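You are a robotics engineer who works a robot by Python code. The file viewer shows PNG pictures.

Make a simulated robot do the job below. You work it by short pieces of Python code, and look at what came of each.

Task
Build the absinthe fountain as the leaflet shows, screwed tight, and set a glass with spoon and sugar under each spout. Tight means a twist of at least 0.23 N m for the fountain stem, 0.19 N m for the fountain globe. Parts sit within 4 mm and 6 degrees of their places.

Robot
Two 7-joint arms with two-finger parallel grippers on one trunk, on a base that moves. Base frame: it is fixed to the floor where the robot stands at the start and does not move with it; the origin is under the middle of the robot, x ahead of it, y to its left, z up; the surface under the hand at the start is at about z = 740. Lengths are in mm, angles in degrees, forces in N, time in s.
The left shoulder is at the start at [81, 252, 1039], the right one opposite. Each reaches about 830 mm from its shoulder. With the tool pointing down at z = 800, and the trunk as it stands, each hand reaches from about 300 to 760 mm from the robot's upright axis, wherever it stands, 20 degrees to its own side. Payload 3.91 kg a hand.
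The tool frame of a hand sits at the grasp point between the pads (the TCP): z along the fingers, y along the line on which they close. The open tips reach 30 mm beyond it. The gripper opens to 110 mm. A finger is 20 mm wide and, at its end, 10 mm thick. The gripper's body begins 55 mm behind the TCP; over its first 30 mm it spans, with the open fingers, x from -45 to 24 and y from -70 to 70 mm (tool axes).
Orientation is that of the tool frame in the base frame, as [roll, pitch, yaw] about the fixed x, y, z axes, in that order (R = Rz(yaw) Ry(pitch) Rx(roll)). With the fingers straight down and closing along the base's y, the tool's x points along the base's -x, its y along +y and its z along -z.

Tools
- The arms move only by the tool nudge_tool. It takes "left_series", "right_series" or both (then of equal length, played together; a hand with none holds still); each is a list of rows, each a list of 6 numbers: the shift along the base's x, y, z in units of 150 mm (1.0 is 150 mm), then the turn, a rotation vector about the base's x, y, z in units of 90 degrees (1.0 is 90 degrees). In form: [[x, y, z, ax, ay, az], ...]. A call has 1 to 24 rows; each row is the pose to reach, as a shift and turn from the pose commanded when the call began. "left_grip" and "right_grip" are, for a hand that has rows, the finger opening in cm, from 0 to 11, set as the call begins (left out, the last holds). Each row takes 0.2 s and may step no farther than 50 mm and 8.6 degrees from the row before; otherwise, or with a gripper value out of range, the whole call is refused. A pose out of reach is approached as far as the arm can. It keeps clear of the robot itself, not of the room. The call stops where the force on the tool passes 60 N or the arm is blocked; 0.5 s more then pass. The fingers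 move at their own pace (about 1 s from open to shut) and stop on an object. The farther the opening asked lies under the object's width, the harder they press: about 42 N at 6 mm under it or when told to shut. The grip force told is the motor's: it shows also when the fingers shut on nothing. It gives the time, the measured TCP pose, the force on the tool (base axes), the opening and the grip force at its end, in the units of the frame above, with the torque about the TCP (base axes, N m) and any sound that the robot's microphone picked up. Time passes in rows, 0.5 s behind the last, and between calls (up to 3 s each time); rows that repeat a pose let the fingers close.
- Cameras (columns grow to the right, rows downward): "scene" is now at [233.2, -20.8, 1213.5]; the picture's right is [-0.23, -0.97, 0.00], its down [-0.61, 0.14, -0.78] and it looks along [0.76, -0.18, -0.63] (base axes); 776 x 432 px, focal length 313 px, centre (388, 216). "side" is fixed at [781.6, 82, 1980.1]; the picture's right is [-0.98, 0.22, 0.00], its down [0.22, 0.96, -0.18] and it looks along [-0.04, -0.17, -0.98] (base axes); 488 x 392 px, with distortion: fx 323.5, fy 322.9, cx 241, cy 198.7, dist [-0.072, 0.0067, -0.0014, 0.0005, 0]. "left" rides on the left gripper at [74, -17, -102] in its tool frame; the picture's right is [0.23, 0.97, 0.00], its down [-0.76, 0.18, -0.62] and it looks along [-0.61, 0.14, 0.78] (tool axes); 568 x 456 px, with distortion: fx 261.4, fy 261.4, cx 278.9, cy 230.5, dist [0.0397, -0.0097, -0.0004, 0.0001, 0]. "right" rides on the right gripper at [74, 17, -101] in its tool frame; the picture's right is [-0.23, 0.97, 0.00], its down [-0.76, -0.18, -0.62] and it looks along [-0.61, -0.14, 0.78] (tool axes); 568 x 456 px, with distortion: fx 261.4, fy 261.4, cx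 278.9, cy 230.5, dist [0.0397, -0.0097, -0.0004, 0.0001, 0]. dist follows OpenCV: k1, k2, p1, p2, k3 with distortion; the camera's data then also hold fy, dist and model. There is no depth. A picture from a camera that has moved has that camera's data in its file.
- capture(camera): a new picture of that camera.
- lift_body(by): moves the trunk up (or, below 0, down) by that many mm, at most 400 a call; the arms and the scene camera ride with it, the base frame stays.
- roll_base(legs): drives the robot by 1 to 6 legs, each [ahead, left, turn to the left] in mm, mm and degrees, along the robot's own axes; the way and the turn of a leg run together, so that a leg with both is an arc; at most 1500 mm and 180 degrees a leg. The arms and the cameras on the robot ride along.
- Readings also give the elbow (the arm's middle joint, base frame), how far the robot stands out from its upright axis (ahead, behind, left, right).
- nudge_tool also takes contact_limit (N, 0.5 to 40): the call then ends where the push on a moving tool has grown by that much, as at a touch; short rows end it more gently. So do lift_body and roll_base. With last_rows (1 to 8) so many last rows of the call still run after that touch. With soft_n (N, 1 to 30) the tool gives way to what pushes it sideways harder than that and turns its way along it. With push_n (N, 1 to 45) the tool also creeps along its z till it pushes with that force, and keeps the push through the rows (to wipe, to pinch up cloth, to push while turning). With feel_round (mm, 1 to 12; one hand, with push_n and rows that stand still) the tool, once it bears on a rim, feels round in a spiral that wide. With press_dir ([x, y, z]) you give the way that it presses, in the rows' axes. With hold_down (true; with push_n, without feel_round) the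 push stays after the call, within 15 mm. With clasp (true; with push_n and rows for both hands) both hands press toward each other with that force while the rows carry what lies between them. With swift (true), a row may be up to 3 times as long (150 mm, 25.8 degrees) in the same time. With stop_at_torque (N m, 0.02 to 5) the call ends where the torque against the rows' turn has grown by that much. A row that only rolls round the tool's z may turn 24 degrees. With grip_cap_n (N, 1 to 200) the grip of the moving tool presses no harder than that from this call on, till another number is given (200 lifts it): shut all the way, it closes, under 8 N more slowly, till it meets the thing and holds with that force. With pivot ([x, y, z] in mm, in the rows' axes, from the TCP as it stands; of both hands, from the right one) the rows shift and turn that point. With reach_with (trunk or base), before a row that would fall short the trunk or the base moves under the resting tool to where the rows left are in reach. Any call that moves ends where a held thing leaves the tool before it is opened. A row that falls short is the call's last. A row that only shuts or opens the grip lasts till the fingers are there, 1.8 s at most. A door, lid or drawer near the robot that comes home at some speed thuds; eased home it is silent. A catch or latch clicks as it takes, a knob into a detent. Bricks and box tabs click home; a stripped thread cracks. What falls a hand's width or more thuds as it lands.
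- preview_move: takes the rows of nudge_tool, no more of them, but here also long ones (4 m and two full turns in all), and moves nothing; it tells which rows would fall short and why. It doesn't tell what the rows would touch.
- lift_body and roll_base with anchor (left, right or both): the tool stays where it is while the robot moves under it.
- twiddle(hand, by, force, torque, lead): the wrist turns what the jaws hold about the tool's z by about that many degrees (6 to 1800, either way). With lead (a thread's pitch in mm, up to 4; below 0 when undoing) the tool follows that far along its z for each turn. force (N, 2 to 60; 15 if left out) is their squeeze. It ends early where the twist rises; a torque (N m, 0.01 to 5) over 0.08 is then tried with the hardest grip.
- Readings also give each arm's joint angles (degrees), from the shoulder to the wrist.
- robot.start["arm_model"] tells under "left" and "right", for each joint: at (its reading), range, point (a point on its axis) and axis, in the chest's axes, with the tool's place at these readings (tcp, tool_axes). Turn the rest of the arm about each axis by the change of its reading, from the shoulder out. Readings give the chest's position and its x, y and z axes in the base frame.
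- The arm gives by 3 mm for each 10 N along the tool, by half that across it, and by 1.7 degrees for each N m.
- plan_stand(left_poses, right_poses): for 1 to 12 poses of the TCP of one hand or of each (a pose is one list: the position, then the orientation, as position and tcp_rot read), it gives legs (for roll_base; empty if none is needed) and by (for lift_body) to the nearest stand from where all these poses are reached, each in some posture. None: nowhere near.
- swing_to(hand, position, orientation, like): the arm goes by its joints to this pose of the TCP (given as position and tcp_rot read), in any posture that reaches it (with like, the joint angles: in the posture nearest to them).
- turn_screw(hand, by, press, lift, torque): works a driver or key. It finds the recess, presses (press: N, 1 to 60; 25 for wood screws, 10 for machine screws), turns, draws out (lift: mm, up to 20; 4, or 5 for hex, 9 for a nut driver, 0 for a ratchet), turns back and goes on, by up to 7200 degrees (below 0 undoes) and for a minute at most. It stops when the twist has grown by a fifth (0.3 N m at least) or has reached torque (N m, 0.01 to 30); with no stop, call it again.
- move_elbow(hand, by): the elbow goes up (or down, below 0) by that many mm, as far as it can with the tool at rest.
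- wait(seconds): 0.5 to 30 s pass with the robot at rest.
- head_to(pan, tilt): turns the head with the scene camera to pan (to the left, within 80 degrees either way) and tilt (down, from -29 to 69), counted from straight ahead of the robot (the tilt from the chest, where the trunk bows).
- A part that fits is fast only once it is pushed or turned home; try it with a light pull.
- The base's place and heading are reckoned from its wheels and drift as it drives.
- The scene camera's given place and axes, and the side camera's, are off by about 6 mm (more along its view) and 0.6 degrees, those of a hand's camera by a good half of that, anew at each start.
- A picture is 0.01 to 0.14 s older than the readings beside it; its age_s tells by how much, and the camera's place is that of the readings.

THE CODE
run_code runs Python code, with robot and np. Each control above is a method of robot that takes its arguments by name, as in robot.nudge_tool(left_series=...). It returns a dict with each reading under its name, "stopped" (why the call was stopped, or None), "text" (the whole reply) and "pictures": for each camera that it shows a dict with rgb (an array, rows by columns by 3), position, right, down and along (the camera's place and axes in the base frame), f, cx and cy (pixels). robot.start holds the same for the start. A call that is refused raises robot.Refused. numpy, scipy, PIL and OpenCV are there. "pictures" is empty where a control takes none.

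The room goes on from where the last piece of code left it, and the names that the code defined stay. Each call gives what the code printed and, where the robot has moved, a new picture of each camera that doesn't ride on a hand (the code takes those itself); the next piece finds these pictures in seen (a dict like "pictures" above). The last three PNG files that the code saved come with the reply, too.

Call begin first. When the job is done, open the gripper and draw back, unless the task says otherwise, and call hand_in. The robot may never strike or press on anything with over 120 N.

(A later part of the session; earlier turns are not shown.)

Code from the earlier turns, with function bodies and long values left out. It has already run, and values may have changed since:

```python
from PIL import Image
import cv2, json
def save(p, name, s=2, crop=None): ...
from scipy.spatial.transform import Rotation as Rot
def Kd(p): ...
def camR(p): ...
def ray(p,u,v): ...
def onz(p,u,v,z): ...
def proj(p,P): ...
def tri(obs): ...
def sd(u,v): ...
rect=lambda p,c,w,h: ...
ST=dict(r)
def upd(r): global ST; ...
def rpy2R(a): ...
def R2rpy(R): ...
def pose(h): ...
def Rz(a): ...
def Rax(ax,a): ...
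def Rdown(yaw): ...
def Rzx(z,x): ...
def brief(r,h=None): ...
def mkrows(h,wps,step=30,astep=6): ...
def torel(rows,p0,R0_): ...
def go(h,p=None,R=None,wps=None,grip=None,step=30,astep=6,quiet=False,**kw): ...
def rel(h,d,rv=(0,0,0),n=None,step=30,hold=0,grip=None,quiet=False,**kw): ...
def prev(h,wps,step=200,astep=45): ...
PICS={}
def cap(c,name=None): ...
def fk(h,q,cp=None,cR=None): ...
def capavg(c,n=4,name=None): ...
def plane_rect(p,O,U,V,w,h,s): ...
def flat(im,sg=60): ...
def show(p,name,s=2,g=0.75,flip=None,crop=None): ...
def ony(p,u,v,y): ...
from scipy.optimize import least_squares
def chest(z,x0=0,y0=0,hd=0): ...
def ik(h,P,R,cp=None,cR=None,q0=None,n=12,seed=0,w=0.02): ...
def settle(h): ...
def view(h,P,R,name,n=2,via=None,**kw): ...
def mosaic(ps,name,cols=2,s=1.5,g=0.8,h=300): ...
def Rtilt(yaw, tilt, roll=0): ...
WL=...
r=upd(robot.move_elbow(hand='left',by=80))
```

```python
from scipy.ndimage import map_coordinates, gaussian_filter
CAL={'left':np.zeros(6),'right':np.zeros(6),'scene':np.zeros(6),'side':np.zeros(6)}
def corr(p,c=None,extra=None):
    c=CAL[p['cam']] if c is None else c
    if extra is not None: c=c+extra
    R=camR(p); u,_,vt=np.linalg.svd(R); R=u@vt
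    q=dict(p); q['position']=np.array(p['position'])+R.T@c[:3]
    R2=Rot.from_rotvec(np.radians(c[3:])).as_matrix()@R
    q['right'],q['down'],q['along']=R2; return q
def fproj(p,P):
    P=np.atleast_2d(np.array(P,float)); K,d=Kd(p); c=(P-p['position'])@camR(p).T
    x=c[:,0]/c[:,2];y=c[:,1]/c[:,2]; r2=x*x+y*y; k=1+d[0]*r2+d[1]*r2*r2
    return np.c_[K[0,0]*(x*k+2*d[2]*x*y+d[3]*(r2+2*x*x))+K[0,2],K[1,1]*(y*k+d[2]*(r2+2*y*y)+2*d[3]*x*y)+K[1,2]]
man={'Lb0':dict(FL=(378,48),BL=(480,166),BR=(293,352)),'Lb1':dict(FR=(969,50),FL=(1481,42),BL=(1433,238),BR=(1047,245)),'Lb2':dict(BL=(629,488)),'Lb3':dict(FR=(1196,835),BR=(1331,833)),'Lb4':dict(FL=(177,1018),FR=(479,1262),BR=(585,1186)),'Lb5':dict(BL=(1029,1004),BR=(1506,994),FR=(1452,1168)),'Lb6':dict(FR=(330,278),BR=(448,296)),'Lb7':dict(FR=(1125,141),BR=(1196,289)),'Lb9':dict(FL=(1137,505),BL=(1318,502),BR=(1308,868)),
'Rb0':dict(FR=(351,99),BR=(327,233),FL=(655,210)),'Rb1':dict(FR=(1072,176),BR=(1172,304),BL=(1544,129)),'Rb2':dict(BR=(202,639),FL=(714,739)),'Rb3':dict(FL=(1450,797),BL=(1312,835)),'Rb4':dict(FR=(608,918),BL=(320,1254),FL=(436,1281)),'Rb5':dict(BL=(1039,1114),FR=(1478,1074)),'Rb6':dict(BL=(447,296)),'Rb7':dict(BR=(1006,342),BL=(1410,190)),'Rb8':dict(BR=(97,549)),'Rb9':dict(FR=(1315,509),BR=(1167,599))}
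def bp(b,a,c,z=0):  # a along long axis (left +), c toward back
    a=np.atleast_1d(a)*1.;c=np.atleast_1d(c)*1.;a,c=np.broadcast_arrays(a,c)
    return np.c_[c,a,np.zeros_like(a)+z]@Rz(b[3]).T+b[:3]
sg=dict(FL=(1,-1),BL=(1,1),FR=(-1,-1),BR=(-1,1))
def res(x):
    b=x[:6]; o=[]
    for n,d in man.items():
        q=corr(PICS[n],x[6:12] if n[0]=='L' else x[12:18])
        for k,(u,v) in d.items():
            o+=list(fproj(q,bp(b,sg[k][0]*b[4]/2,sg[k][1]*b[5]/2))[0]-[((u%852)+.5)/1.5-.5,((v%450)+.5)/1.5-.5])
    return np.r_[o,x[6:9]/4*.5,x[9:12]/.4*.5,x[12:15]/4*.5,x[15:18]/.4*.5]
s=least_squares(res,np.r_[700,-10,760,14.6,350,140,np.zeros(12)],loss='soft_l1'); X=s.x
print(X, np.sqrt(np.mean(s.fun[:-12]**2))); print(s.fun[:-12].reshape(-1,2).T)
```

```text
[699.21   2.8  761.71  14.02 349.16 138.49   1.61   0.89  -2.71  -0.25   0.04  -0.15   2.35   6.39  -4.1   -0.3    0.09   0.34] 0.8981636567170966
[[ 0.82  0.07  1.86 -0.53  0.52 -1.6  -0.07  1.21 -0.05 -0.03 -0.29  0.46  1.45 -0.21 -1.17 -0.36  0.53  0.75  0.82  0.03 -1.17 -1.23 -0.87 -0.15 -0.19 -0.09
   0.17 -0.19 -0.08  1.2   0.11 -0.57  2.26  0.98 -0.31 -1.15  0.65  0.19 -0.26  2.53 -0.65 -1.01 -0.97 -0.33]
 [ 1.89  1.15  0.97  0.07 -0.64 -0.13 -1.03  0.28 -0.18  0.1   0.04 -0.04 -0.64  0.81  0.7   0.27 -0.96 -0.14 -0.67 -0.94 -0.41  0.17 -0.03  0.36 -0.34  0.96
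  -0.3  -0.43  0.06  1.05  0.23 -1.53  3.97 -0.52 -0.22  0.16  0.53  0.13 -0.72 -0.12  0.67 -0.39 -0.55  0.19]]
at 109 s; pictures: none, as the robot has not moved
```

```python
def gmask(cam):
    m=np.ones((456,568),np.uint8)
    if cam=='right':
        poly=[(0,456),(0,330),(70,288),(125,215),(175,182),(200,210),(180,275),(400,240),(370,182),(372,143),(400,143),(440,168),(505,222),(530,250),(568,300),(568,456)]
    else:
        poly=[(0,456),(0,262),(18,235),(60,228),(120,172),(160,148),(182,150),(182,192),(140,250),(378,285),(356,222),(372,194),(392,194),(425,232),(470,298),(568,330),(568,456)]
    cv2.fillPoly(m,[np.array(poly,np.int32)],0); m[:4]=0; m[:,:3]=0; m[:,-3:]=0
    return cv2.erode(m,np.ones((7,7),np.uint8))
GM={c:gmask(c) for c in('left','right')}
def gray(p): return p.get('rgbf',p['rgb']).astype(np.float32).mean(2)
def edgesearch(p,q,P,P2,rng=3.5,sign=0,thr=2.5,img=None,sm=0.7):
    g=gaussian_filter(gray(p) if img is None else img,sm); uv=fproj(q,P); t=fproj(q,P2)-uv; t/=np.linalg.norm(t,axis=1)[:,None]; nn=np.c_[t[:,1],-t[:,0]]
    ss=np.arange(-rng,rng+.01,.25); out=[]
    H,W_=g.shape
    for i in range(len(P)):
        u,v=uv[i]
        if not(4<u<W_-5 and 4<v<H-5): continue
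        if p['cam'] in GM and not GM[p['cam']][int(v),int(u)]: continue
        pr=0
        for k in(-1,0,1):
            pts=uv[i]+k*t[i]+ss[:,None]*nn[i]; pr=pr+map_coordinates(g,[pts[:,1],pts[:,0]],order=3 if False else 1)/3
        d=np.gradient(gaussian_filter(pr,2),.25); d=np.abs(d) if sign==0 else d*sign
        j=np.argmax(d)
        if j<2 or j>len(ss)-3 or d[j]<thr: continue
        off=(d[j-1]-d[j+1])/(2*(d[j-1]-2*d[j]+d[j+1])-1e-9)
        out.append((i,uv[i]+(ss[j]+off*.25)*nn[i],nn[i]))
    return out
def basemodel(b,rb):
    Ps=[];P2=[];kind=[]
    L,Wd=b[4]/2,b[5]/2
    for k,(a,c,da,dc) in enumerate([(np.linspace(-.95,.95,40)*L,-Wd,1,0),(np.linspace(-.95,.95,40)*L,Wd,1,0),(L,np.linspace(-.9,.9,20)*Wd,0,1),(-L,np.linspace(-.9,.9,20)*Wd,0,1)]):
        P=bp(b,a,c);Ps.append(P);P2.append(bp(b,a+da,c+dc));kind+=[k]*len(P)
    th=np.linspace(0,2*np.pi,36,endpoint=False)
    Ps.append(bp(b,rb*np.cos(th),rb*np.sin(th)));P2.append(bp(b,rb*np.cos(th+.03),rb*np.sin(th+.03)));kind+=[4]*36
    return np.vstack(Ps),np.vstack(P2),np.array(kind)
names=list(man.keys())+['Lb8']
def collect(x,pv):
    b=x[:6]; P,P2,kind=basemodel(b,x[18]); E={}
    for j,n in enumerate(names):
        q=corr(PICS[n],x[6:12] if n[0]=='L' else x[12:18],pv[j]); cl=Rz(b[3]).T@(q['position']-b[:3])
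        hid={0:cl[0]<-b[5]/2-3,1:cl[0]>b[5]/2+3,2:cl[1]>b[4]/2+3,3:cl[1]<-b[4]/2-3,4:False}
        e=[o for o in edgesearch(PICS[n],q,P,P2,rng=RNG) if not hid[kind[o[0]]]]
        E[n]=(np.array([o[0] for o in e]),np.array([o[1] for o in e]),np.array([o[2] for o in e]))
    return E
def res2(z,E):
    x=z[:19];pv=z[19:].reshape(-1,6); P,_,_=basemodel(x[:6],x[18]); o=[]
    for j,n in enumerate(names):
        q=corr(PICS[n],x[6:12] if n[0]=='L' else x[12:18],pv[j]); i,uv,nn=E[n]
        r_=((fproj(q,P[i])-uv)*nn).sum(1)/.6
        o.append(np.sign(r_)*np.sqrt(2*(np.sqrt(1+r_**2)-1)))
    return np.r_[np.concatenate(o),(pv/[.5,.5,.5,.1,.1,.1]).ravel(),x[6:9]/4,x[9:12]/.4,x[12:15]/4,x[15:18]/.4]
z=np.r_[X,32,np.zeros(6*len(names))]
for RNG in(5,3.5,3):
    E=collect(z[:19],z[19:].reshape(-1,6)); s=least_squares(res2,z,args=(E,),max_nfev=12); z=s.x
    print(z[:19],np.sqrt(np.mean(s.fun**2)),len(s.fun))
print(z[19:].reshape(-1,6))
cov=np.linalg.inv(s.jac.T@s.jac); print(np.sqrt(np.diag(cov))[:19])
```

```text
[698.6    2.65 762.78  14.1  347.85 138.75   0.79  -0.43  -2.02  -0.08  -0.16  -0.08   0.61   4.74  -2.91  -0.1   -0.24   0.25  33.69] 0.5811573051161972 2260
[698.51   2.68 762.87  14.05 347.66 138.63   0.85  -0.62  -1.97  -0.06  -0.13  -0.12   0.87   4.76  -2.75  -0.12  -0.19   0.22  33.74] 0.3612968019402582 2256
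[698.51   2.68 762.89  14.05 347.64 138.61   0.85  -0.6   -1.96  -0.06  -0.13  -0.12   0.85   4.76  -2.74  -0.12  -0.19   0.21  33.74] 0.3451084182241518 2256
[[-0.1   0.11  0.62  0.07  0.01  0.01]
 [-0.07 -0.08 -0.52 -0.07  0.04  0.  ]
 [ 0.4   0.2  -0.1   0.02 -0.08 -0.04]
 [-0.17  0.34 -0.12  0.02  0.01  0.04]
 [ 0.13  0.17 -0.69 -0.01 -0.01  0.01]
 [-0.24  0.14  0.79  0.13  0.06 -0.06]
 [ 0.23 -0.32 -0.08 -0.04 -0.06 -0.02]
 [ 0.08 -0.5  -0.18 -0.1  -0.07 -0.01]
 [-0.55  0.26 -0.16  0.04  0.16  0.07]
 [ 0.05 -0.14  0.18 -0.04 -0.01 -0.  ]
 [-0.02 -0.02 -0.66 -0.06  0.06 -0.04]
 [ 0.22  0.16  0.35  0.04 -0.07  0.05]
 [-0.22 -0.4   0.33 -0.07  0.03  0.06]
 [ 0.35  0.1  -0.38  0.03 -0.09 -0.02]
 [-0.01  0.31 -0.37  0.05  0.02 -0.1 ]
 [-0.04 -0.22 -0.12 -0.01 -0.02  0.  ]
 [ 0.29  0.22  0.89  0.12 -0.09 -0.  ]
 [-0.54  0.15 -0.23 -0.03  0.14  0.06]
 [-0.07 -0.1  -0.02 -0.03  0.02  0.  ]
 [ 0.31 -0.34  0.42 -0.07 -0.07 -0.01]]
[0.24 0.23 0.72 0.14 0.76 0.31 0.51 0.58 0.72 0.06 0.1  0.12 0.54 0.59 0.73 0.07 0.11 0.12 0.08]
at 109 s; pictures: none, as the robot has not moved
```

```python
CAL['left']=z[6:12].copy();CAL['right']=z[12:18].copy();B=z[:6].copy()
go('left',wps=[([690,150,1120],Rdown(-45)),([640,330,1120],Rdown(0))],step=40,astep=8)
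view('right',[700,-500,1090],Rdown(0),'Rp0')
view('right',[600,-450,1000],Rdown(0),'Rp1')
view('right',[560,-480,930],Rtilt(0,20),'Rp2')
view('right',[700,-470,1090],Rdown(-70),'Rp3',via=[([560,-480,1090],Rdown(-20))])
view('right',[700,-560,1090],Rdown(90),'Rp4',via=[([700,-500,1090],Rdown(0))])
view('right',[580,-560,960],Rdown(90),'Rp5',via=[([580,-560,1090],Rdown(90))])
mosaic([PICS['Rp%d'%i] for i in range(6)],'m.png')
```

```text
left p [ 639.3  329.4 1118.9] rot [ 180.    -0.1 -179.9] F [ 0.8 -0.1 -0.3] T [-0.02  0.01  0.02] w 110.0 gf 0.1 q [ 144.   62. -114.  108.  107.  -92.   42.] el [ 391.  516. 1292.]
  >> ["left joints allow a turn about the tool's z of: [210.0, -130.0]"]
right p [ 699.5 -501.8 1091.6] rot [-179.8   -0.5 -179.9] F [ 0.1 -0.2 -0.6] T [ 0.    0.   -0.01] w 110.2 gf 0.1 q [ 134.   64. -110.   82.  100.  -93.   16.] el [ 396. -556. 1262.]
  >> ["right joints allow a turn about the tool's z of: [150.0, -180.0]"]
right p [ 600.  -448.  1000.7] rot [179.9  -0.1 179.6] F [-0.2 -0.1  0.6] T [-0.02  0.    0.02] w 110.2 gf 0.0 q [ 128.   78. -112.  113.   92.  -85.   34.] el [ 327. -593. 1220.]
  >> ["right joints allow a turn about the tool's z of: [130.0, -200.0]"]
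right p [ 560.1 -479.7  931.4] rot [179.9  20.5 180. ] F [ 0.1 -1.   0.1] T [0.01 0.01 0.  ] w 110.2 gf 0.0 q [ 119.   98. -116.  126.   68.  -60.   34.] el [ 218. -602. 1179.]
  >> ["right joints allow a turn about the tool's z of: [140.0, -200.0]"]
right p [ 699.8 -470.1 1088. ] rot [179.9   0.  110.2] F [ 0.3 -0.2  0.6] T [ 0.   -0.02  0.01] w 110.2 gf 0.1 q [ 129.   63. -105.   85.   98.  -94.   91.] el [ 403. -555. 1253.]
  >> ["right joints allow a turn about the tool's z of: [80.0, -260.0]"]
right p [ 701.4 -559.4 1091. ] rot [-179.9   -0.4  -89.6] F [1.4 0.3 0.4] T [-0.02  0.05  0.02] w 110.2 gf 0.1 q [123.  66. -98.  72.  94. -97. -84.] el [ 391. -563. 1244.]
  >> ["right joints allow a turn about the tool's z of: [250.0, -80.0]"]
right p [ 578.5 -560.2  960.3] rot [-179.9    0.2  -90.2] F [ 0.  -0.3 -0.2] T [ 0.02  0.02 -0.02] w 110.2 gf 0.1 q [ 110.   88. -100.  101.   88.  -81.  -76.] el [ 278. -601. 1202.]
  >> ["right joints allow a turn about the tool's z of: [240.0, -90.0]"]
at 128 s; pictures: scene, side, m.png
```

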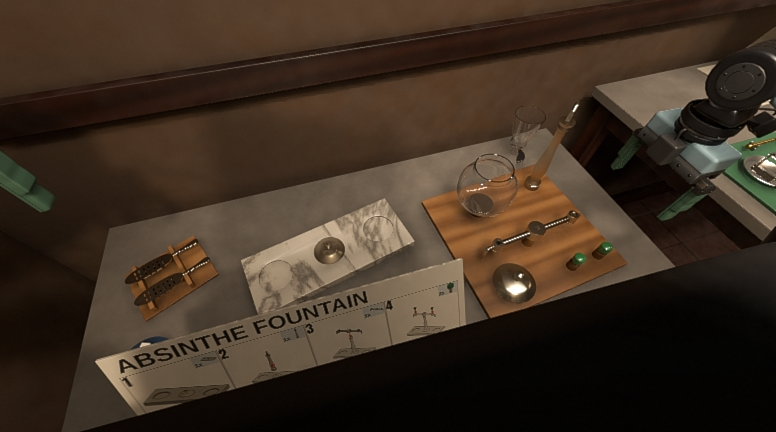

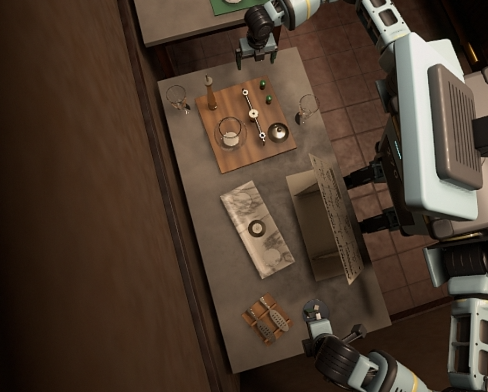

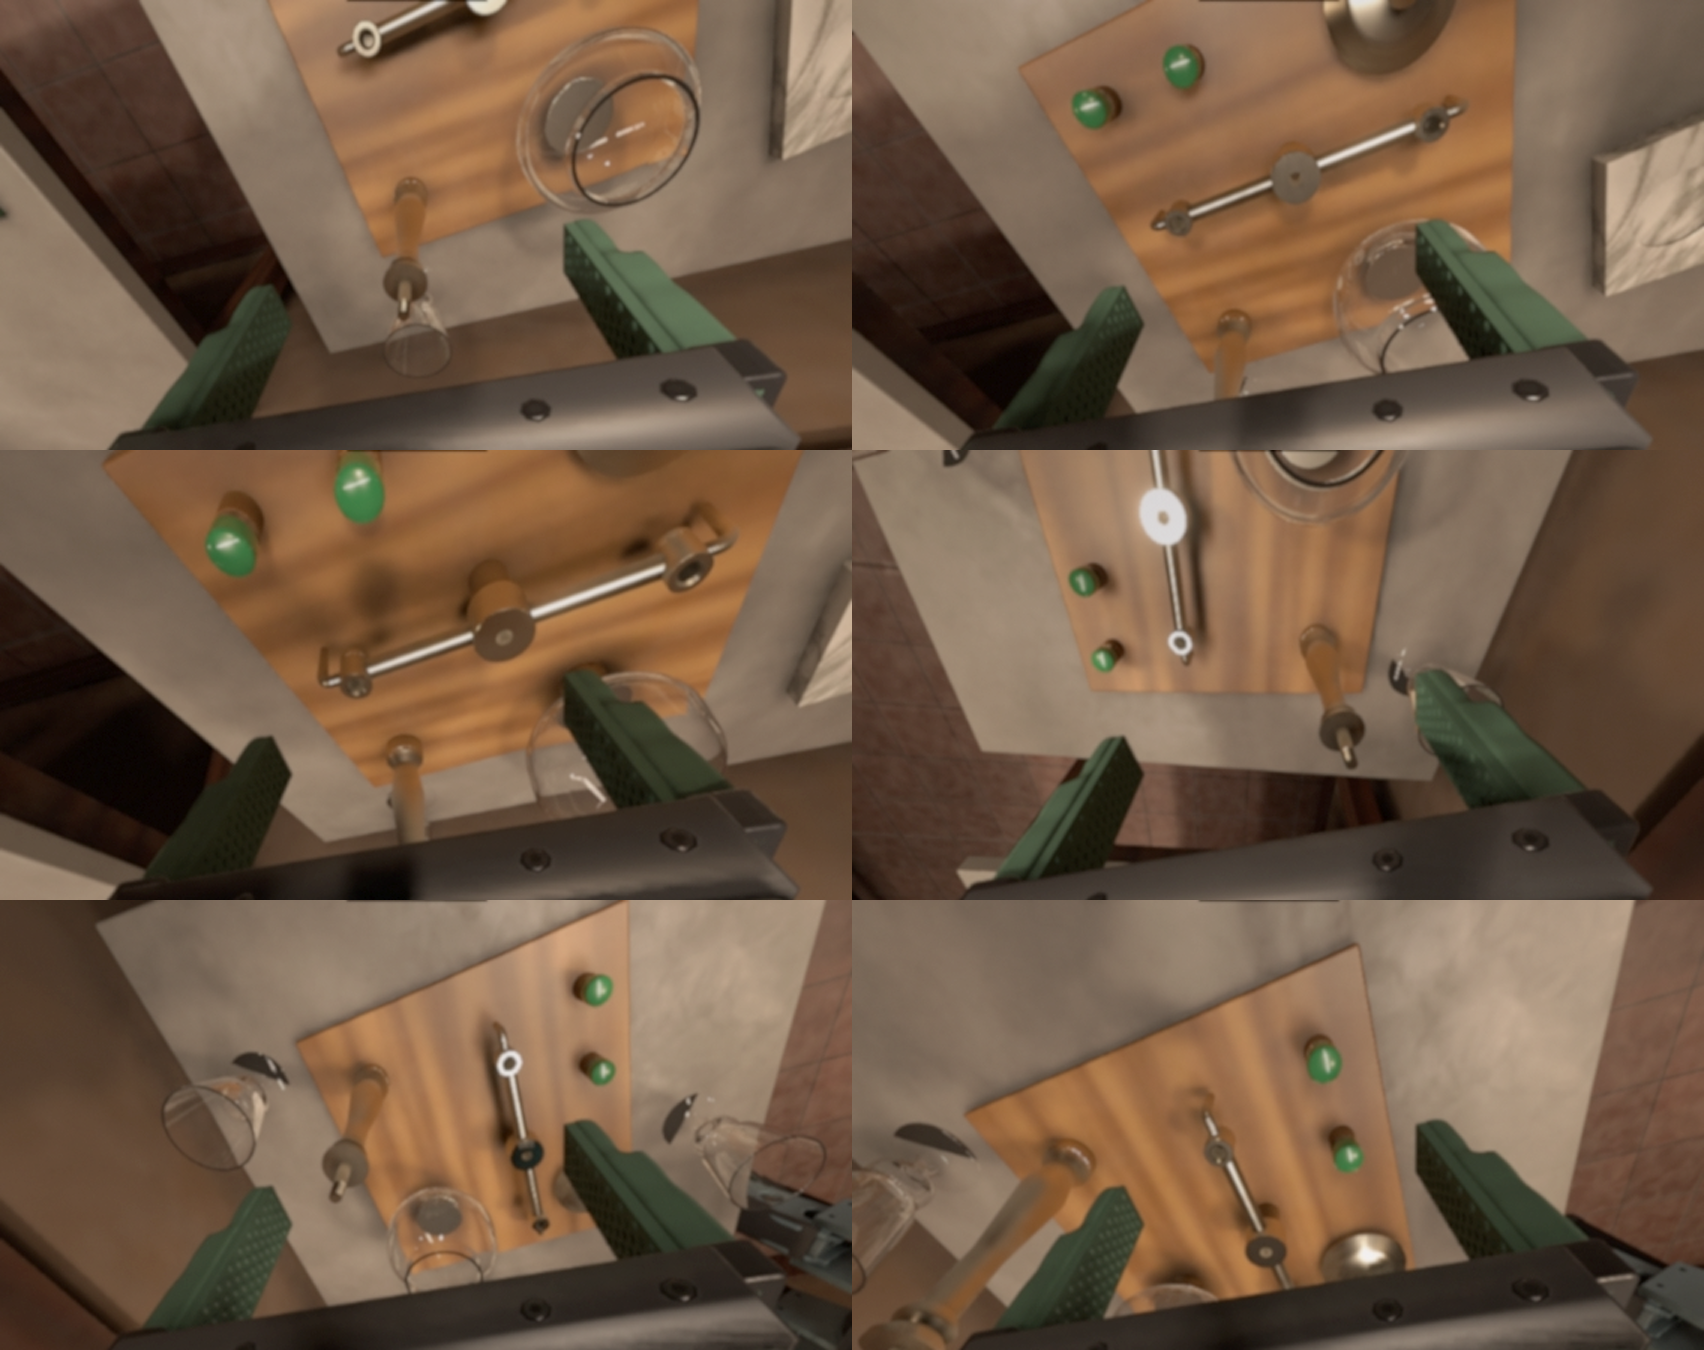

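```python
def mp(u,v): return ((u%852)+.5)/1.5-.5,((v%450)+.5)/1.5-.5
def C(n): return corr(PICS[n])
def trim(pre,pts):
    return tri([(C(pre+str(int(v//450)*2+int(u//852))),*mp(u,v)) for u,v in pts])
PT={}
for k,pts in dict(pin=[(403,313),(1350,762),(336,1194)],collar=[(405,280),(1342,729),(345,1163)],foot=[(411,192),(1234,325),(404,752),(1318,640),(371,1080),(1068,1160)],hub=[(1296,177),(505,637),(1163,518),(527,1156),(1266,1252)],tapR=[(366,39),(1178,222),(356,686),(1180,643),(509,1063),(1216,1153)],tapL=[(1433,125),(690,573),(541,1225)],k1=[(1090,108),(231,546),(1104,658),(598,990),(1324,1063)],k2=[(1182,66),(359,492),(1083,582),(602,1071),(1348,1157)],bdBR=[(384,259),(1211,374),(376,788),(1364,692),(296,1043),(966,1112)],tabBR=[(330,353),(326,842),(1431,780),(96,926)],bdFR=[(1019,69),(102,466),(1092,690),(1357,944)]).items():
    PT[k],e=trim('Rp',pts); print(k,PT[k],e)
def vert_rect(p,c,z0,z1,hw,s):
    d=np.array([c[0],c[1],0])-np.r_[p['position'][:2],0]; d/=np.linalg.norm(d); U=np.array([d[1],-d[0],0])
    im=plane_rect(p,np.array([c[0],c[1],z1])-U*hw,U,[0,0,-1],2*hw,z1-z0,s)
    im=(255*(np.clip(im,0,255)/255)**.75).astype(np.uint8).copy()
    for zz in range(int(np.ceil(z0/10)*10),int(z1),10):
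        y=int((z1-zz)*s); cv2.line(im,(0,y),(12,y),(255,255,0),1); cv2.putText(im,str(zz),(14,y+4),0,.4,(255,255,0),1)
    for xx in range(-int(hw//10)*10,int(hw),10):
        x=int((xx+hw)*s); cv2.line(im,(x,0),(x,10),(255,255,0),1)
    for y in range(0,im.shape[0],12): cv2.line(im,(int(hw*s),y),(int(hw*s),y+3),(0,255,255),1)
    return im
for n in ['S2','Sparts','Sright']: PICS[n]['cam']='scene'
Image.fromarray(np.hstack([vert_rect(C(n),PT['collar'],730,1020,35,4) for n in ['Rp0','Rp3','Rp4','Rp5','S2','Sparts']])).save('m.png')
```

```text
pin [ 757.96 -522.11  991.68] [0.9, 0.2, 0.7]
collar [ 758.73 -522.05  949.41] [0.2, 0.3, 0.3]
foot [ 758.93 -522.58  759.98] [3.4, 1.8, 2.2, 3.6, 1.2, 2.0]
hub [ 611.41 -429.72  812.11] [0.8, 0.2, 0.4, 1.6, 0.7]
tapR [ 623.3  -523.94  811.32] [0.9, 1.0, 0.6, 0.4, 1.1, 1.4]
tapL [ 600.04 -336.52  813.01] [0.8, 0.7, 0.9]
k1 [ 541.36 -558.68  788.87] [1.5, 1.0, 1.7, 1.3, 0.6]
k2 [ 533.47 -489.74  790.14] [0.0, 0.8, 0.6, 0.3, 0.3]
bdBR [ 826.12 -573.24  751.71] [2.6, 1.6, 1.3, 1.5, 2.5, 4.1]
tabBR [ 960.69 -693.43  742.71] [1.7, 0.5, 0.5, 1.1]
bdFR [ 509.56 -612.64  752.02] [0.4, 0.7, 0.8, 0.2]
at 128 s; pictures: m.png
```

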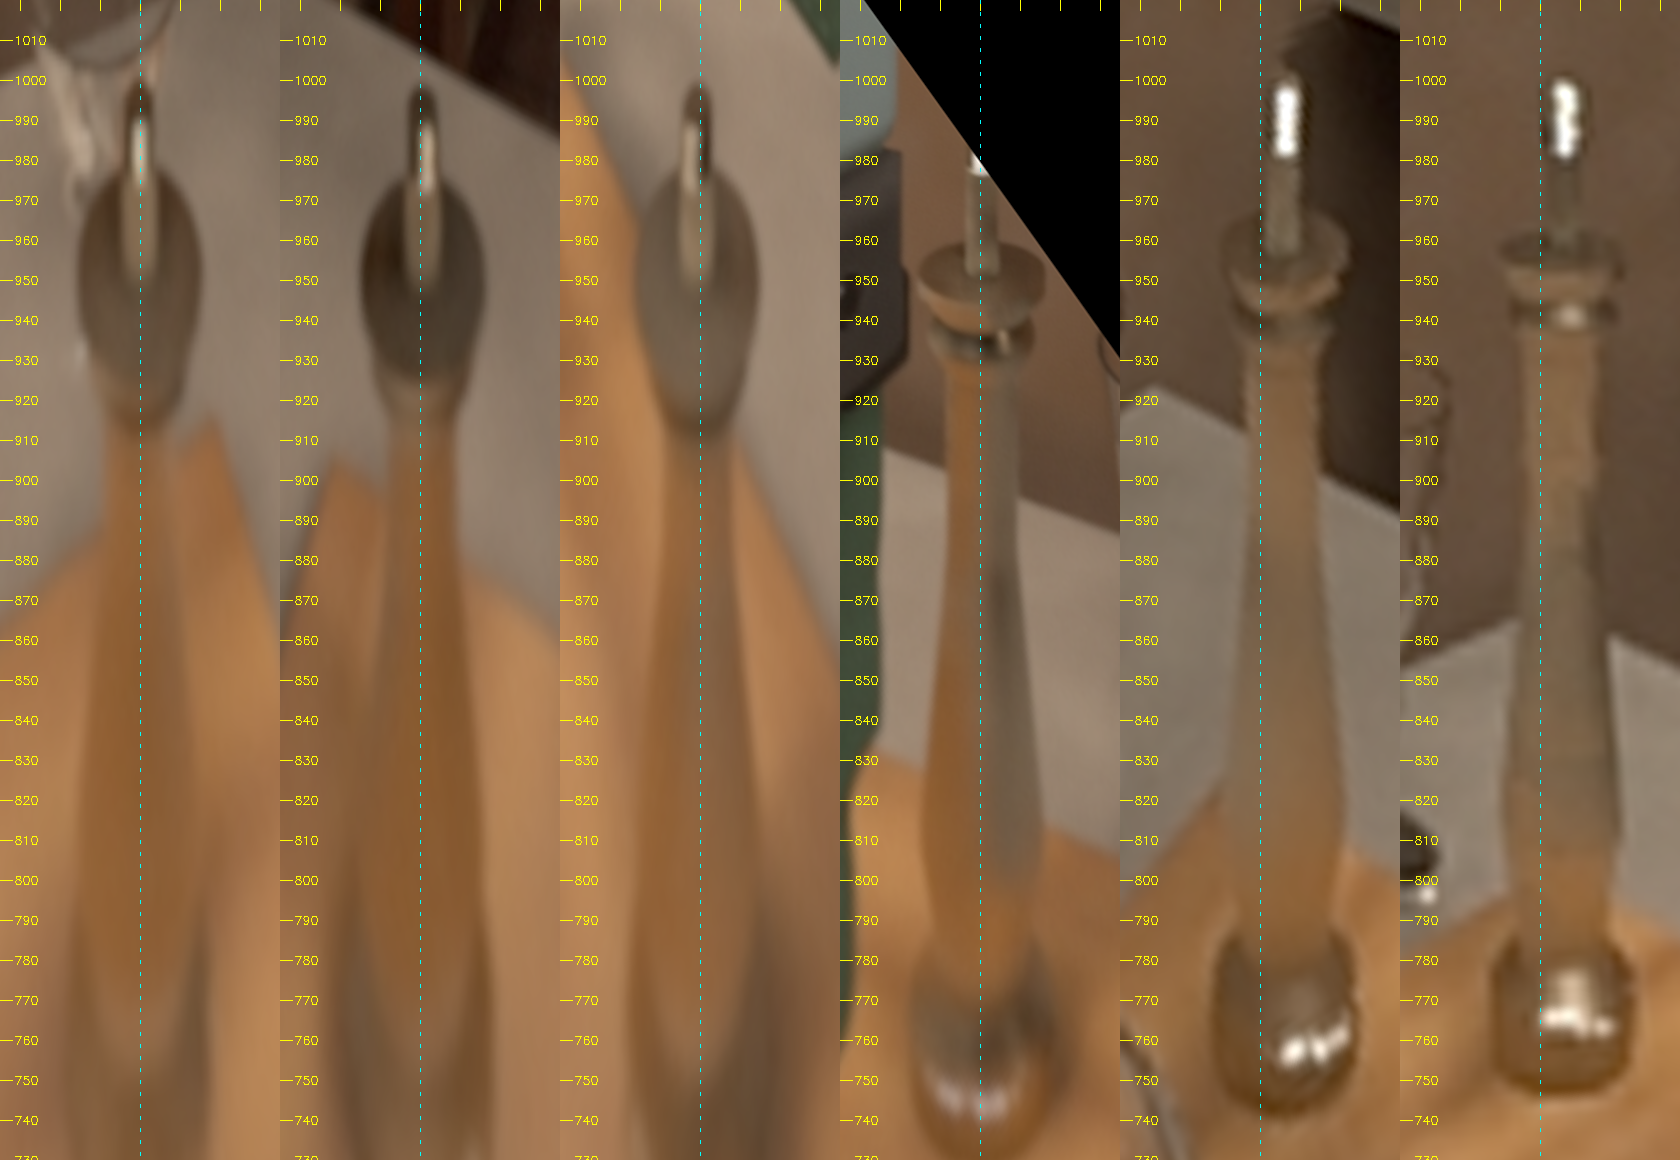

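```python
def top_rect(p,c,hw,s,g=.75,yaw=0):
    # picture up = +x, picture left = +y (turned by yaw)
    U=Rz(yaw)@np.array([0,-1,0.]);V=Rz(yaw)@np.array([-1,0,0.])
    hw=np.broadcast_to(hw,2)
    im=plane_rect(p,np.array(c)-U*hw[0]-V*hw[1],U,V,2*hw[0],2*hw[1],s)
    im=(255*(np.clip(im,0,255)/255)**g).astype(np.uint8).copy()
    for xx in range(-int(hw[0]//10)*10,int(hw[0])+1,10):
        x=int((xx+hw[0])*s); cv2.line(im,(x,0),(x,8 if xx else 18),(255,255,0),1)
    for xx in range(-int(hw[1]//10)*10,int(hw[1])+1,10):
        x=int((xx+hw[1])*s); cv2.line(im,(0,x),(8 if xx else 18,x),(255,255,0),1)
    cv2.drawMarker(im,(int(hw[0]*s),int(hw[1]*s)),(0,255,255),cv2.MARKER_CROSS,9,1)
    return im
def grid(ims,cols,name):
    ims=list(ims)
    while len(ims)%cols: ims.append(np.zeros_like(ims[0]))
    Image.fromarray(np.vstack([np.hstack(ims[i:i+cols]) for i in range(0,len(ims),cols)])).save(name)
grid([top_rect(C(n),[B[0],B[1],776],40,5) for n in ['Lb1','Lb2','Lb3','Lb4','Lb5','Lb6','Lb7','Lb8','Rb4','Rb5','Rb6','Rb8']],4,'m.png')
grid([vert_rect(C(n),B,745,815,40,5) for n in ['Lb2','Lb6','Lb7','Lb8','Rb6','Rb7','Rb8','Rb2']],4,'m2.png')
```

```text
at 128 s; pictures: m.png, m2.png
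```

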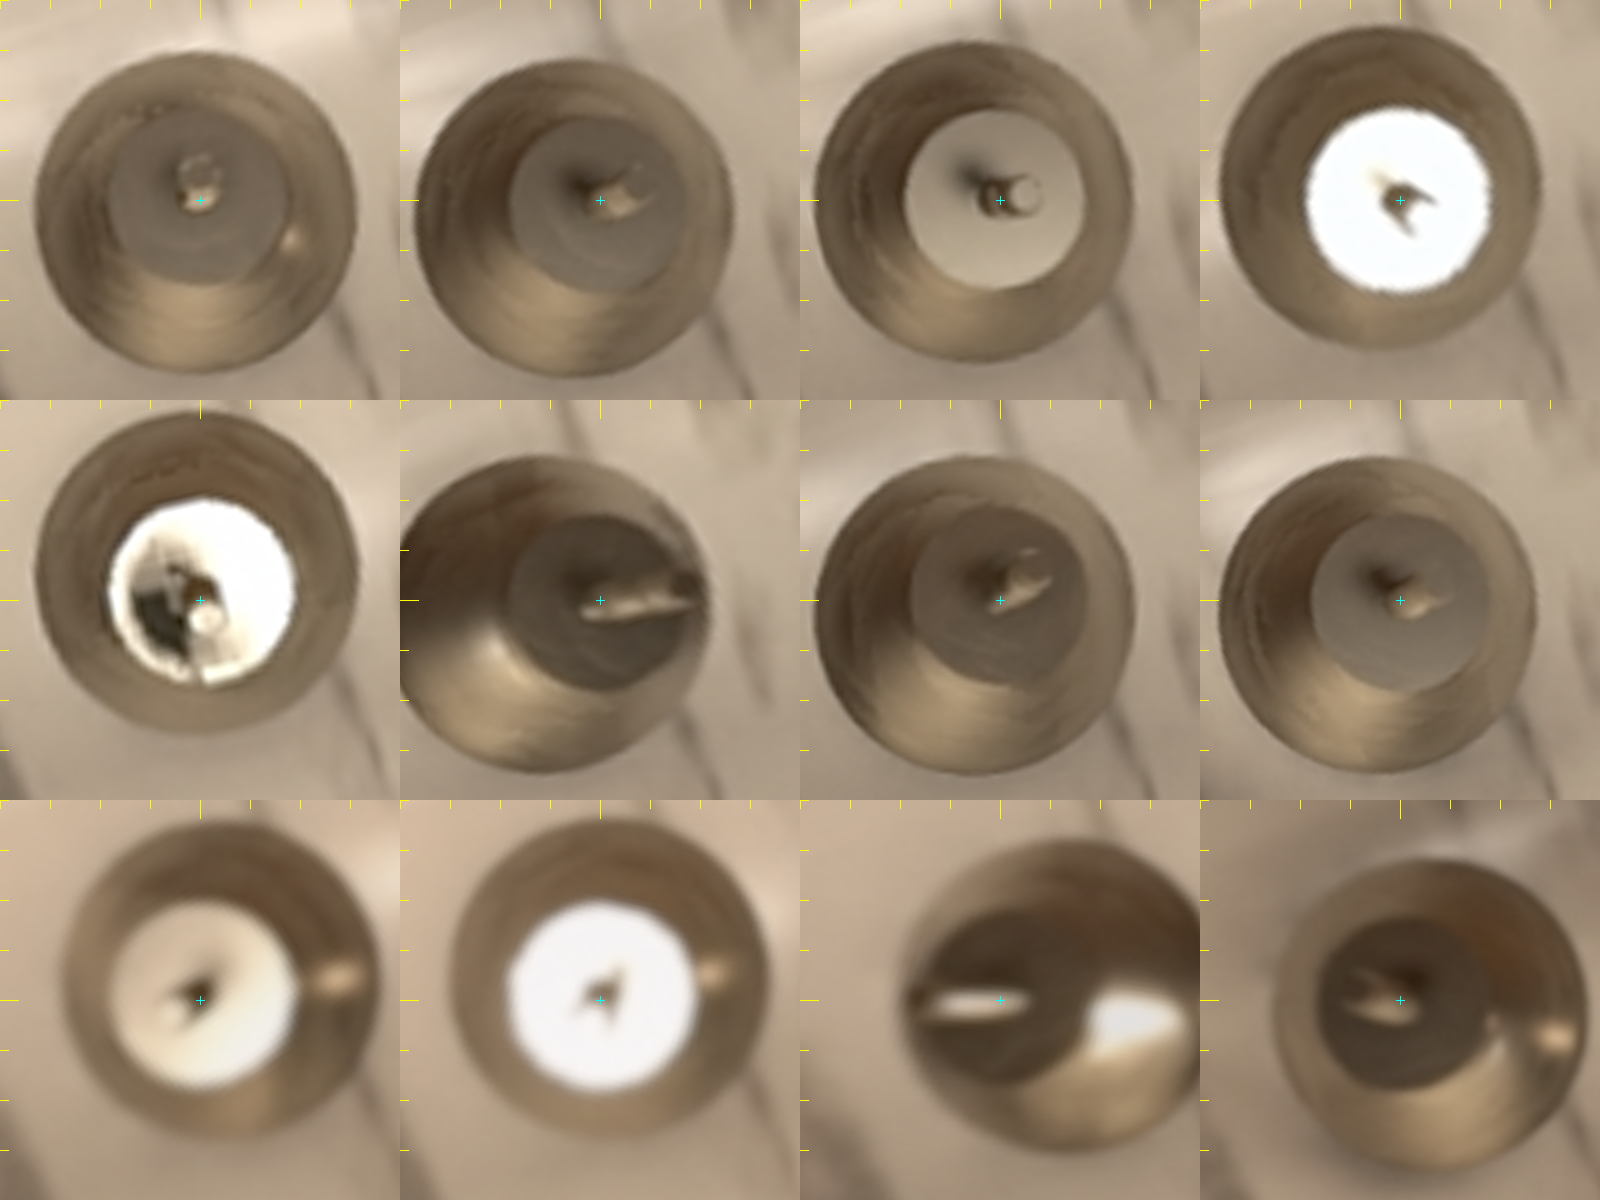

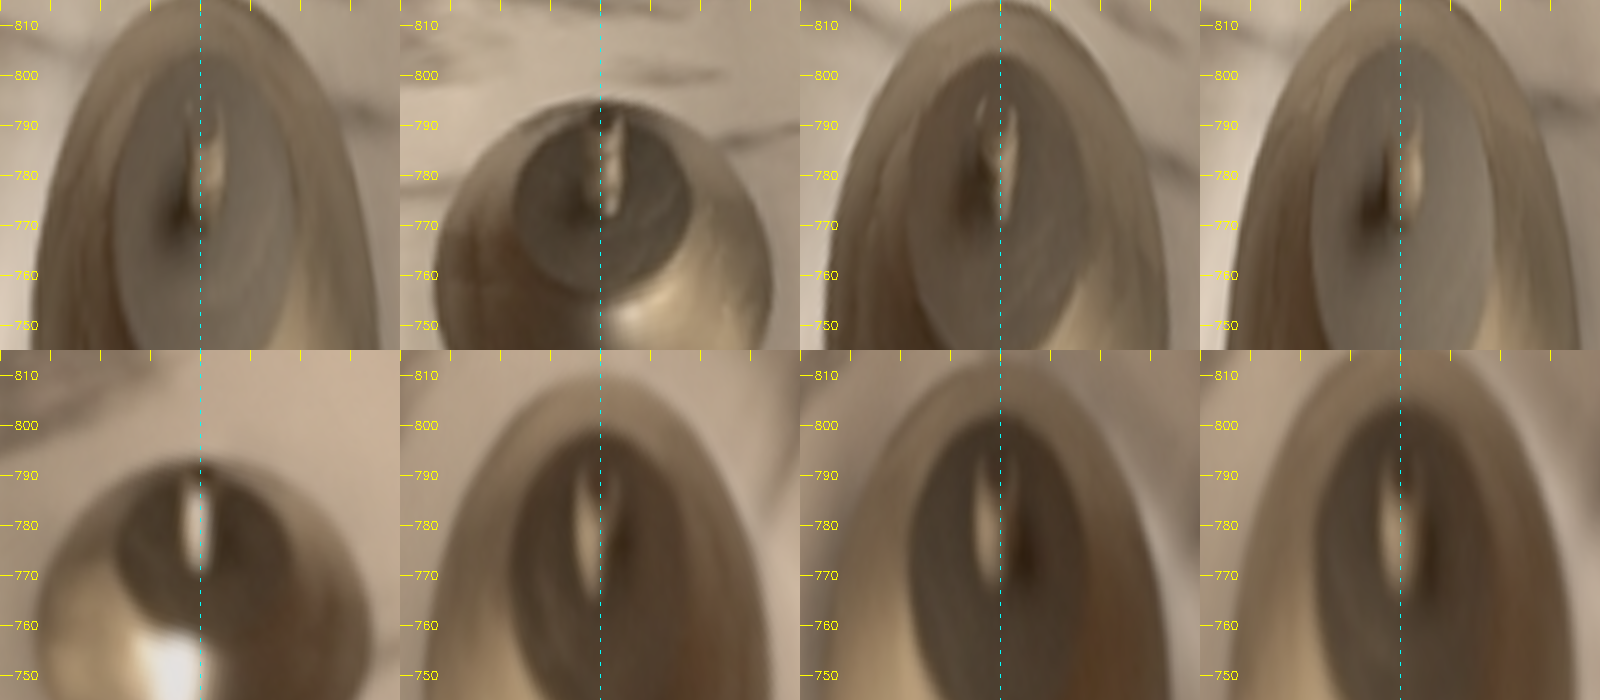

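```python
STEM=np.array([758.7,-522.1,951])
go('right',wps=[([580,-560,1070],None),([STEM[0],STEM[1],1070],Rdown(90))],grip=70)
a=view('right',[STEM[0],STEM[1],1010],Rdown(90),'Rs0')
print(ST['chest position'])
grid([top_rect(C('Rs0'),STEM,40,6),top_rect(C('Rs0'),STEM+[0,0,42],40,6)],2,'m.png'); show(a,'r.png')
```

```text
right p [ 759.5 -522.  1069.2] rot [-179.9    0.3  -90.3] F [ 0.5 -0.2 -0.1] T [ 0.02  0.   -0.02] w 70.2 gf 0.1 q [118.  54. -98.  60.  95. -93. -84.] el [ 454. -522. 1241.]
  >> ["right joints allow a turn about the tool's z of: [250.0, -80.0]"]
right p [ 759.5 -523.  1009.7] rot [179.9  -0.4 -89.8] F [ 0.4  0.2 -0.9] T [-0.04 -0.02  0.02] w 70.2 gf 0.1 q [111.  54. -97.  61.  94. -87. -84.] el [ 452. -526. 1216.]
  >> ["right joints allow a turn about the tool's z of: [250.0, -80.0]"]
[214.2, -17.7, 1214.6]
at 132 s; pictures: scene, side, m.png, r.png
```

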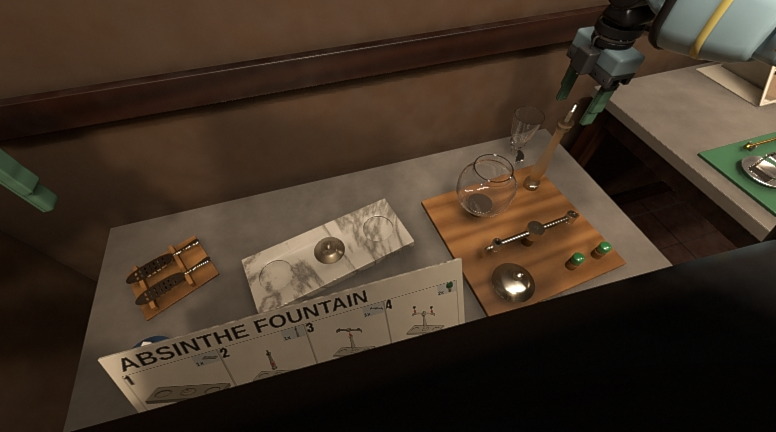

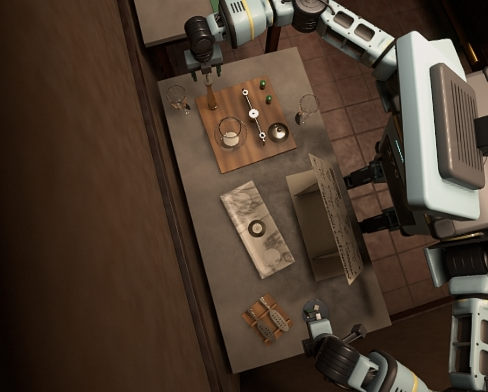

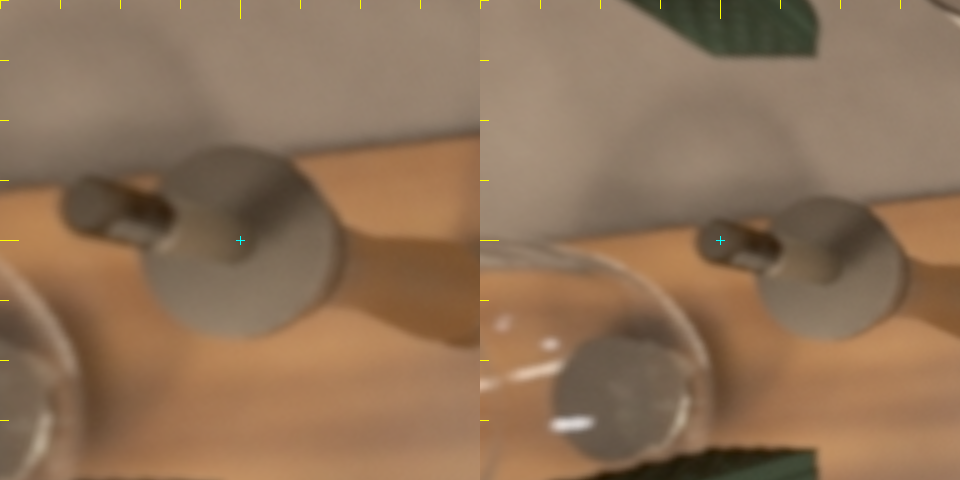

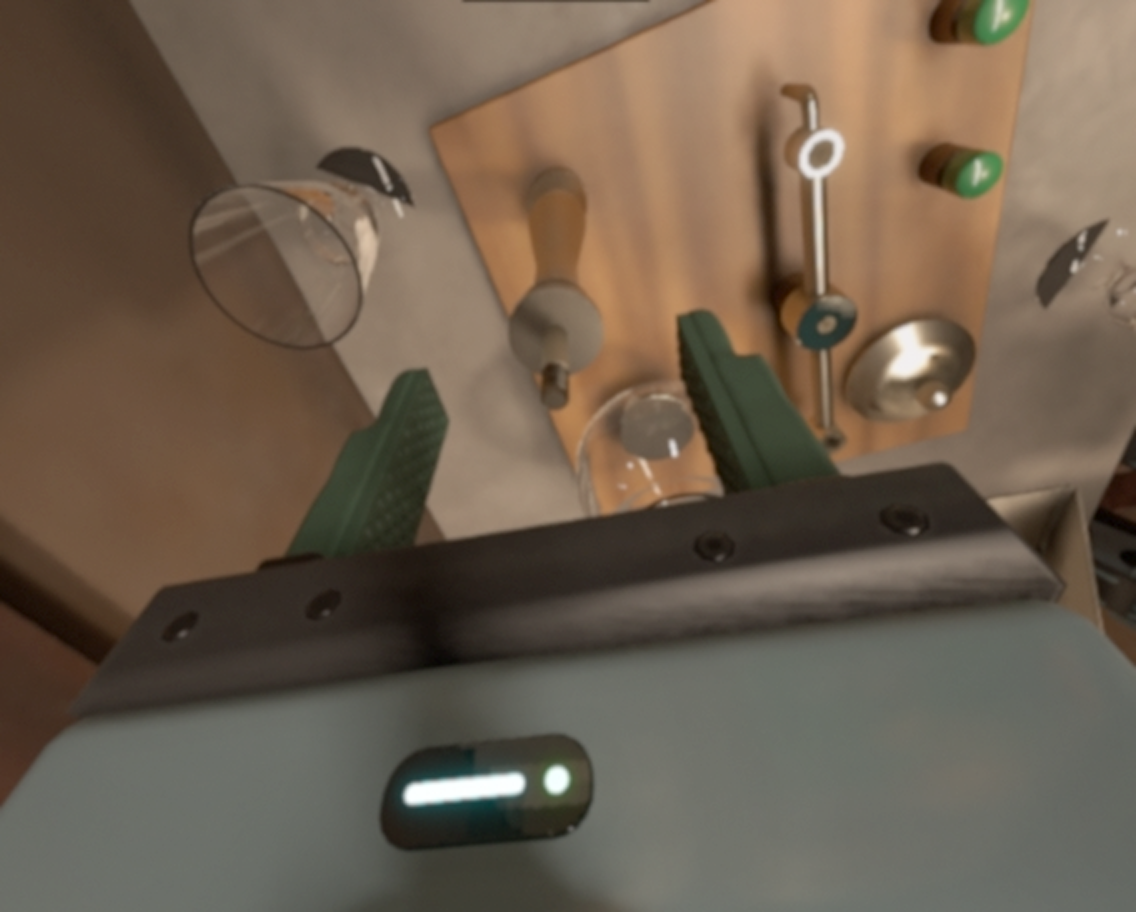

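```python
OFF={}
for h in('left','right'):
    ps=[p for p in PICS.values() if p['cam']==h and 'tR' in p]
    t=np.array([p['tR'].T@(p['position']-p['tp']) for p in ps]); rr=Rot.from_matrix([p['tR'].T@camR(p).T for p in ps])
    OFF[h]=(t.mean(0),rr.mean().as_matrix()); print(h,t.mean(0),t.std(0),np.degrees((rr*rr.mean().inv()).as_rotvec()).std(0))
def est(h,p=None):
    p=p or cap(h); t,Rc=OFF[h]
    R2=Rot.from_matrix(camR(p).T@Rc.T); R=Rot.concatenate([R2,Rot.from_matrix(p['tR'])]).mean().as_matrix()
    return (p['position']-R@t+p['tp'])/2,R
def fine(h,P,R,tol=0.5,n=2,**kw):
    for i in range(n):
        p_,R_=est(h); d=np.array(P)-p_; rv=np.degrees(Rot.from_matrix(R@R_.T).as_rotvec())
        if np.linalg.norm(d)<tol and np.linalg.norm(rv)<.2: break
        r=rel(h,d,rv,hold=1,quiet=True,**kw)
        if r['stopped']: break
    p_,R_=est(h); print('fine',h,p_,'err',p_-P,np.degrees(Rot.from_matrix(R_@R.T).as_rotvec()))
def grip(h,w,cap_n=None,hold=0,**kw):
    if cap_n is not None: kw['grip_cap_n']=cap_n
    return rel(h,[0,0,0],n=1,hold=hold,grip=w,**kw)
go('right',[STEM[0],STEM[1],953],Rdown(90),step=15,grip=48)
fine('right',[STEM[0],STEM[1],953],Rdown(90))
grip('right',0,cap_n=15,hold=6)
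grip('right',0,cap_n=200,hold=3)
a=capavg('right',2,'Rs1'); show(a,'r.png')
```

```text
left [  73.86  -16.7  -101.57] [1.05 0.81 1.03] [0.08 0.04 0.06]
right [  73.98   17.67 -100.99] [0.73 0.92 0.65] [0.06 0.09 0.1 ]
right p [ 757.  -523.2  952.7] rot [-179.8    0.1  -89.7] F [ 0.6 -0.3  1.1] T [ 0.05 -0.07  0.  ] w 48.0 gf 0.0 q [106.  54. -99.  60.  94. -80. -85.] el [ 454. -521. 1195.]
  >> ["right joints allow a turn about the tool's z of: [250.0, -80.0]"]
fine right [ 759.16 -522.03  952.77] err [ 0.46  0.07 -0.23] [0.26 0.36 0.32]
right p [ 758.2 -522.1  952.6] rot [179.5  -0.1 -90. ] F [ 1.   0.2 -0.1] T [0.01 0.03 0.  ] w 31.3 gf 12.0 q [106.  53. -99.  59.  94. -81. -85.] el [ 457. -520. 1192.]
  >> ["right joints allow a turn about the tool's z of: [250.0, -80.0]"]
right p [ 758.2 -522.1  952.6] rot [179.5  -0.1 -90. ] F [ 0.9  0.  -0.2] T [ 0.05 -0.02  0.02] w 30.8 gf 39.6 q [106.  53. -99.  59.  94. -81. -85.] el [ 457. -520. 1192.]
  >> ["right joints allow a turn about the tool's z of: [250.0, -80.0]"]
at 138 s; pictures: scene, side, r.png
```

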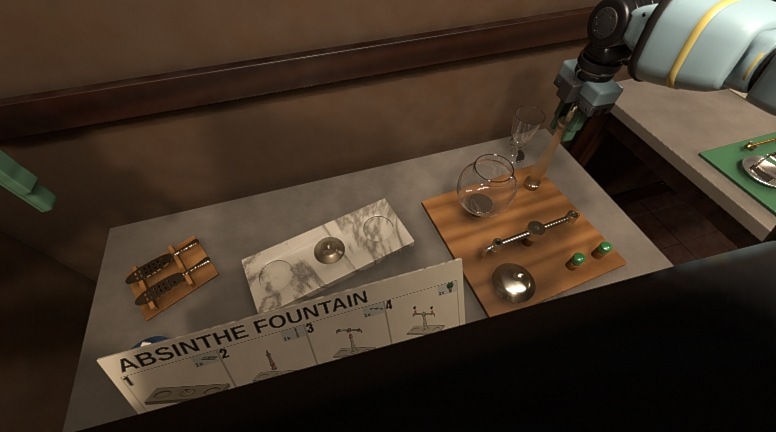

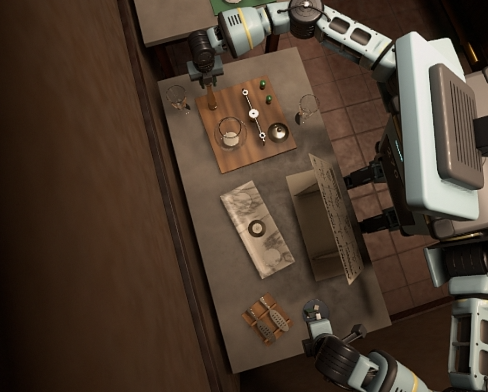

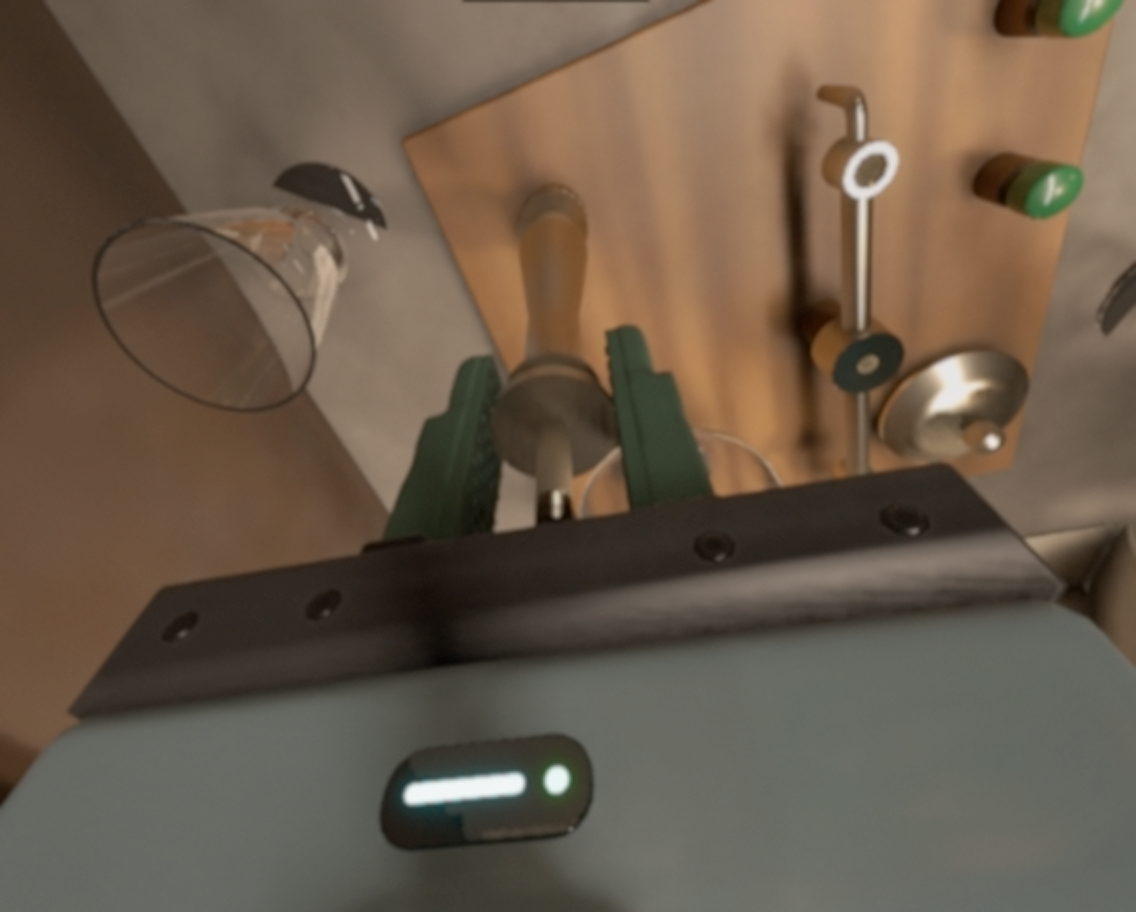

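```python
def brief(r,h=None):
    for k in ([h] if h else ['left','right']):
        al=[l.split(': ')[1] for l in r['text'].split('\n') if l.startswith(k+' joints allow')]
        print(k,'p',np.array(r[k+'_position']),'rot',np.array(r[k+'_tcp_rot']),'F',np.array(r[k+'_wrist_force']),'T',np.array(r[k+'_ft_torque']),'w',r[k+'_grip_width'],'gf',r[k+'_finger_force'],'q',np.array(r[k+'_joint angles']).round(0),'el',np.array(r[k+'_elbow']).round(0),*al)
    if r.get('stopped'): print('STOPPED',r['stopped'])
    known=('t:','left_','right_','trunk travel','robot x','stands out','chest ','head pan','left joints allow','right joints allow')
    ex=[l for l in r['text'].split('\n') if l.strip() and not l.startswith(known)]
    if ex: print('  >>',ex)
def wt(h,s=1):
    r=upd(robot.wait(seconds=s)); brief(r,h); return r
P0,R0g=est('right'); STEMg=R0g.T@(STEM-P0); STEMf=R0g.T@(STEM-[0,0,200]-P0); print(STEMg,STEMf)
rel('right',[0,0,25],step=6); wt('right',2)
rel('right',[0,0,150],step=20); wt('right',1)
a=capavg('right',2,'Rs2'); show(a,'r.png')
```

```text
[-0.18 -0.54  2.28] [ -0.45  -2.23 202.27]
right p [ 759.3 -523.   978.1] rot [179.5  -0.1 -90.1] F [-0.4 -0.1 -3.7] T [-0.01 -0.02 -0.01] w 30.8 gf 40.3 q [108.  54. -98.  60.  94. -84. -84.] el [ 455. -522. 1204.] [250.0, -80.0]
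right p [ 759.4 -522.8  977.8] rot [179.5  -0.1 -90. ] F [ 0.7 -0.2 -3.1] T [0. 0. 0.] w 30.8 gf 40.1 q [108.  54. -98.  60.  94. -84. -84.] el [ 455. -522. 1204.]
right p [ 759.4 -522.5 1129.1] rot [179.5  -0.1 -90. ] F [-0.5  0.1 -3.6] T [-0.01  0.    0.  ] w 30.8 gf 39.8 q [ 125.   52.  -98.   56.   96. -100.  -86.] el [ 453. -514. 1263.] [260.0, -80.0]
right p [ 759.7 -522.9 1128.6] rot [179.5  -0.1 -90.1] F [ 0.   0.1 -3.2] T [ 0.   -0.01 -0.01] w 30.8 gf 40.0 q [ 125.   52.  -98.   56.   96. -100.  -86.] el [ 453. -514. 1263.]
at 144 s; pictures: scene, side, r.png
```

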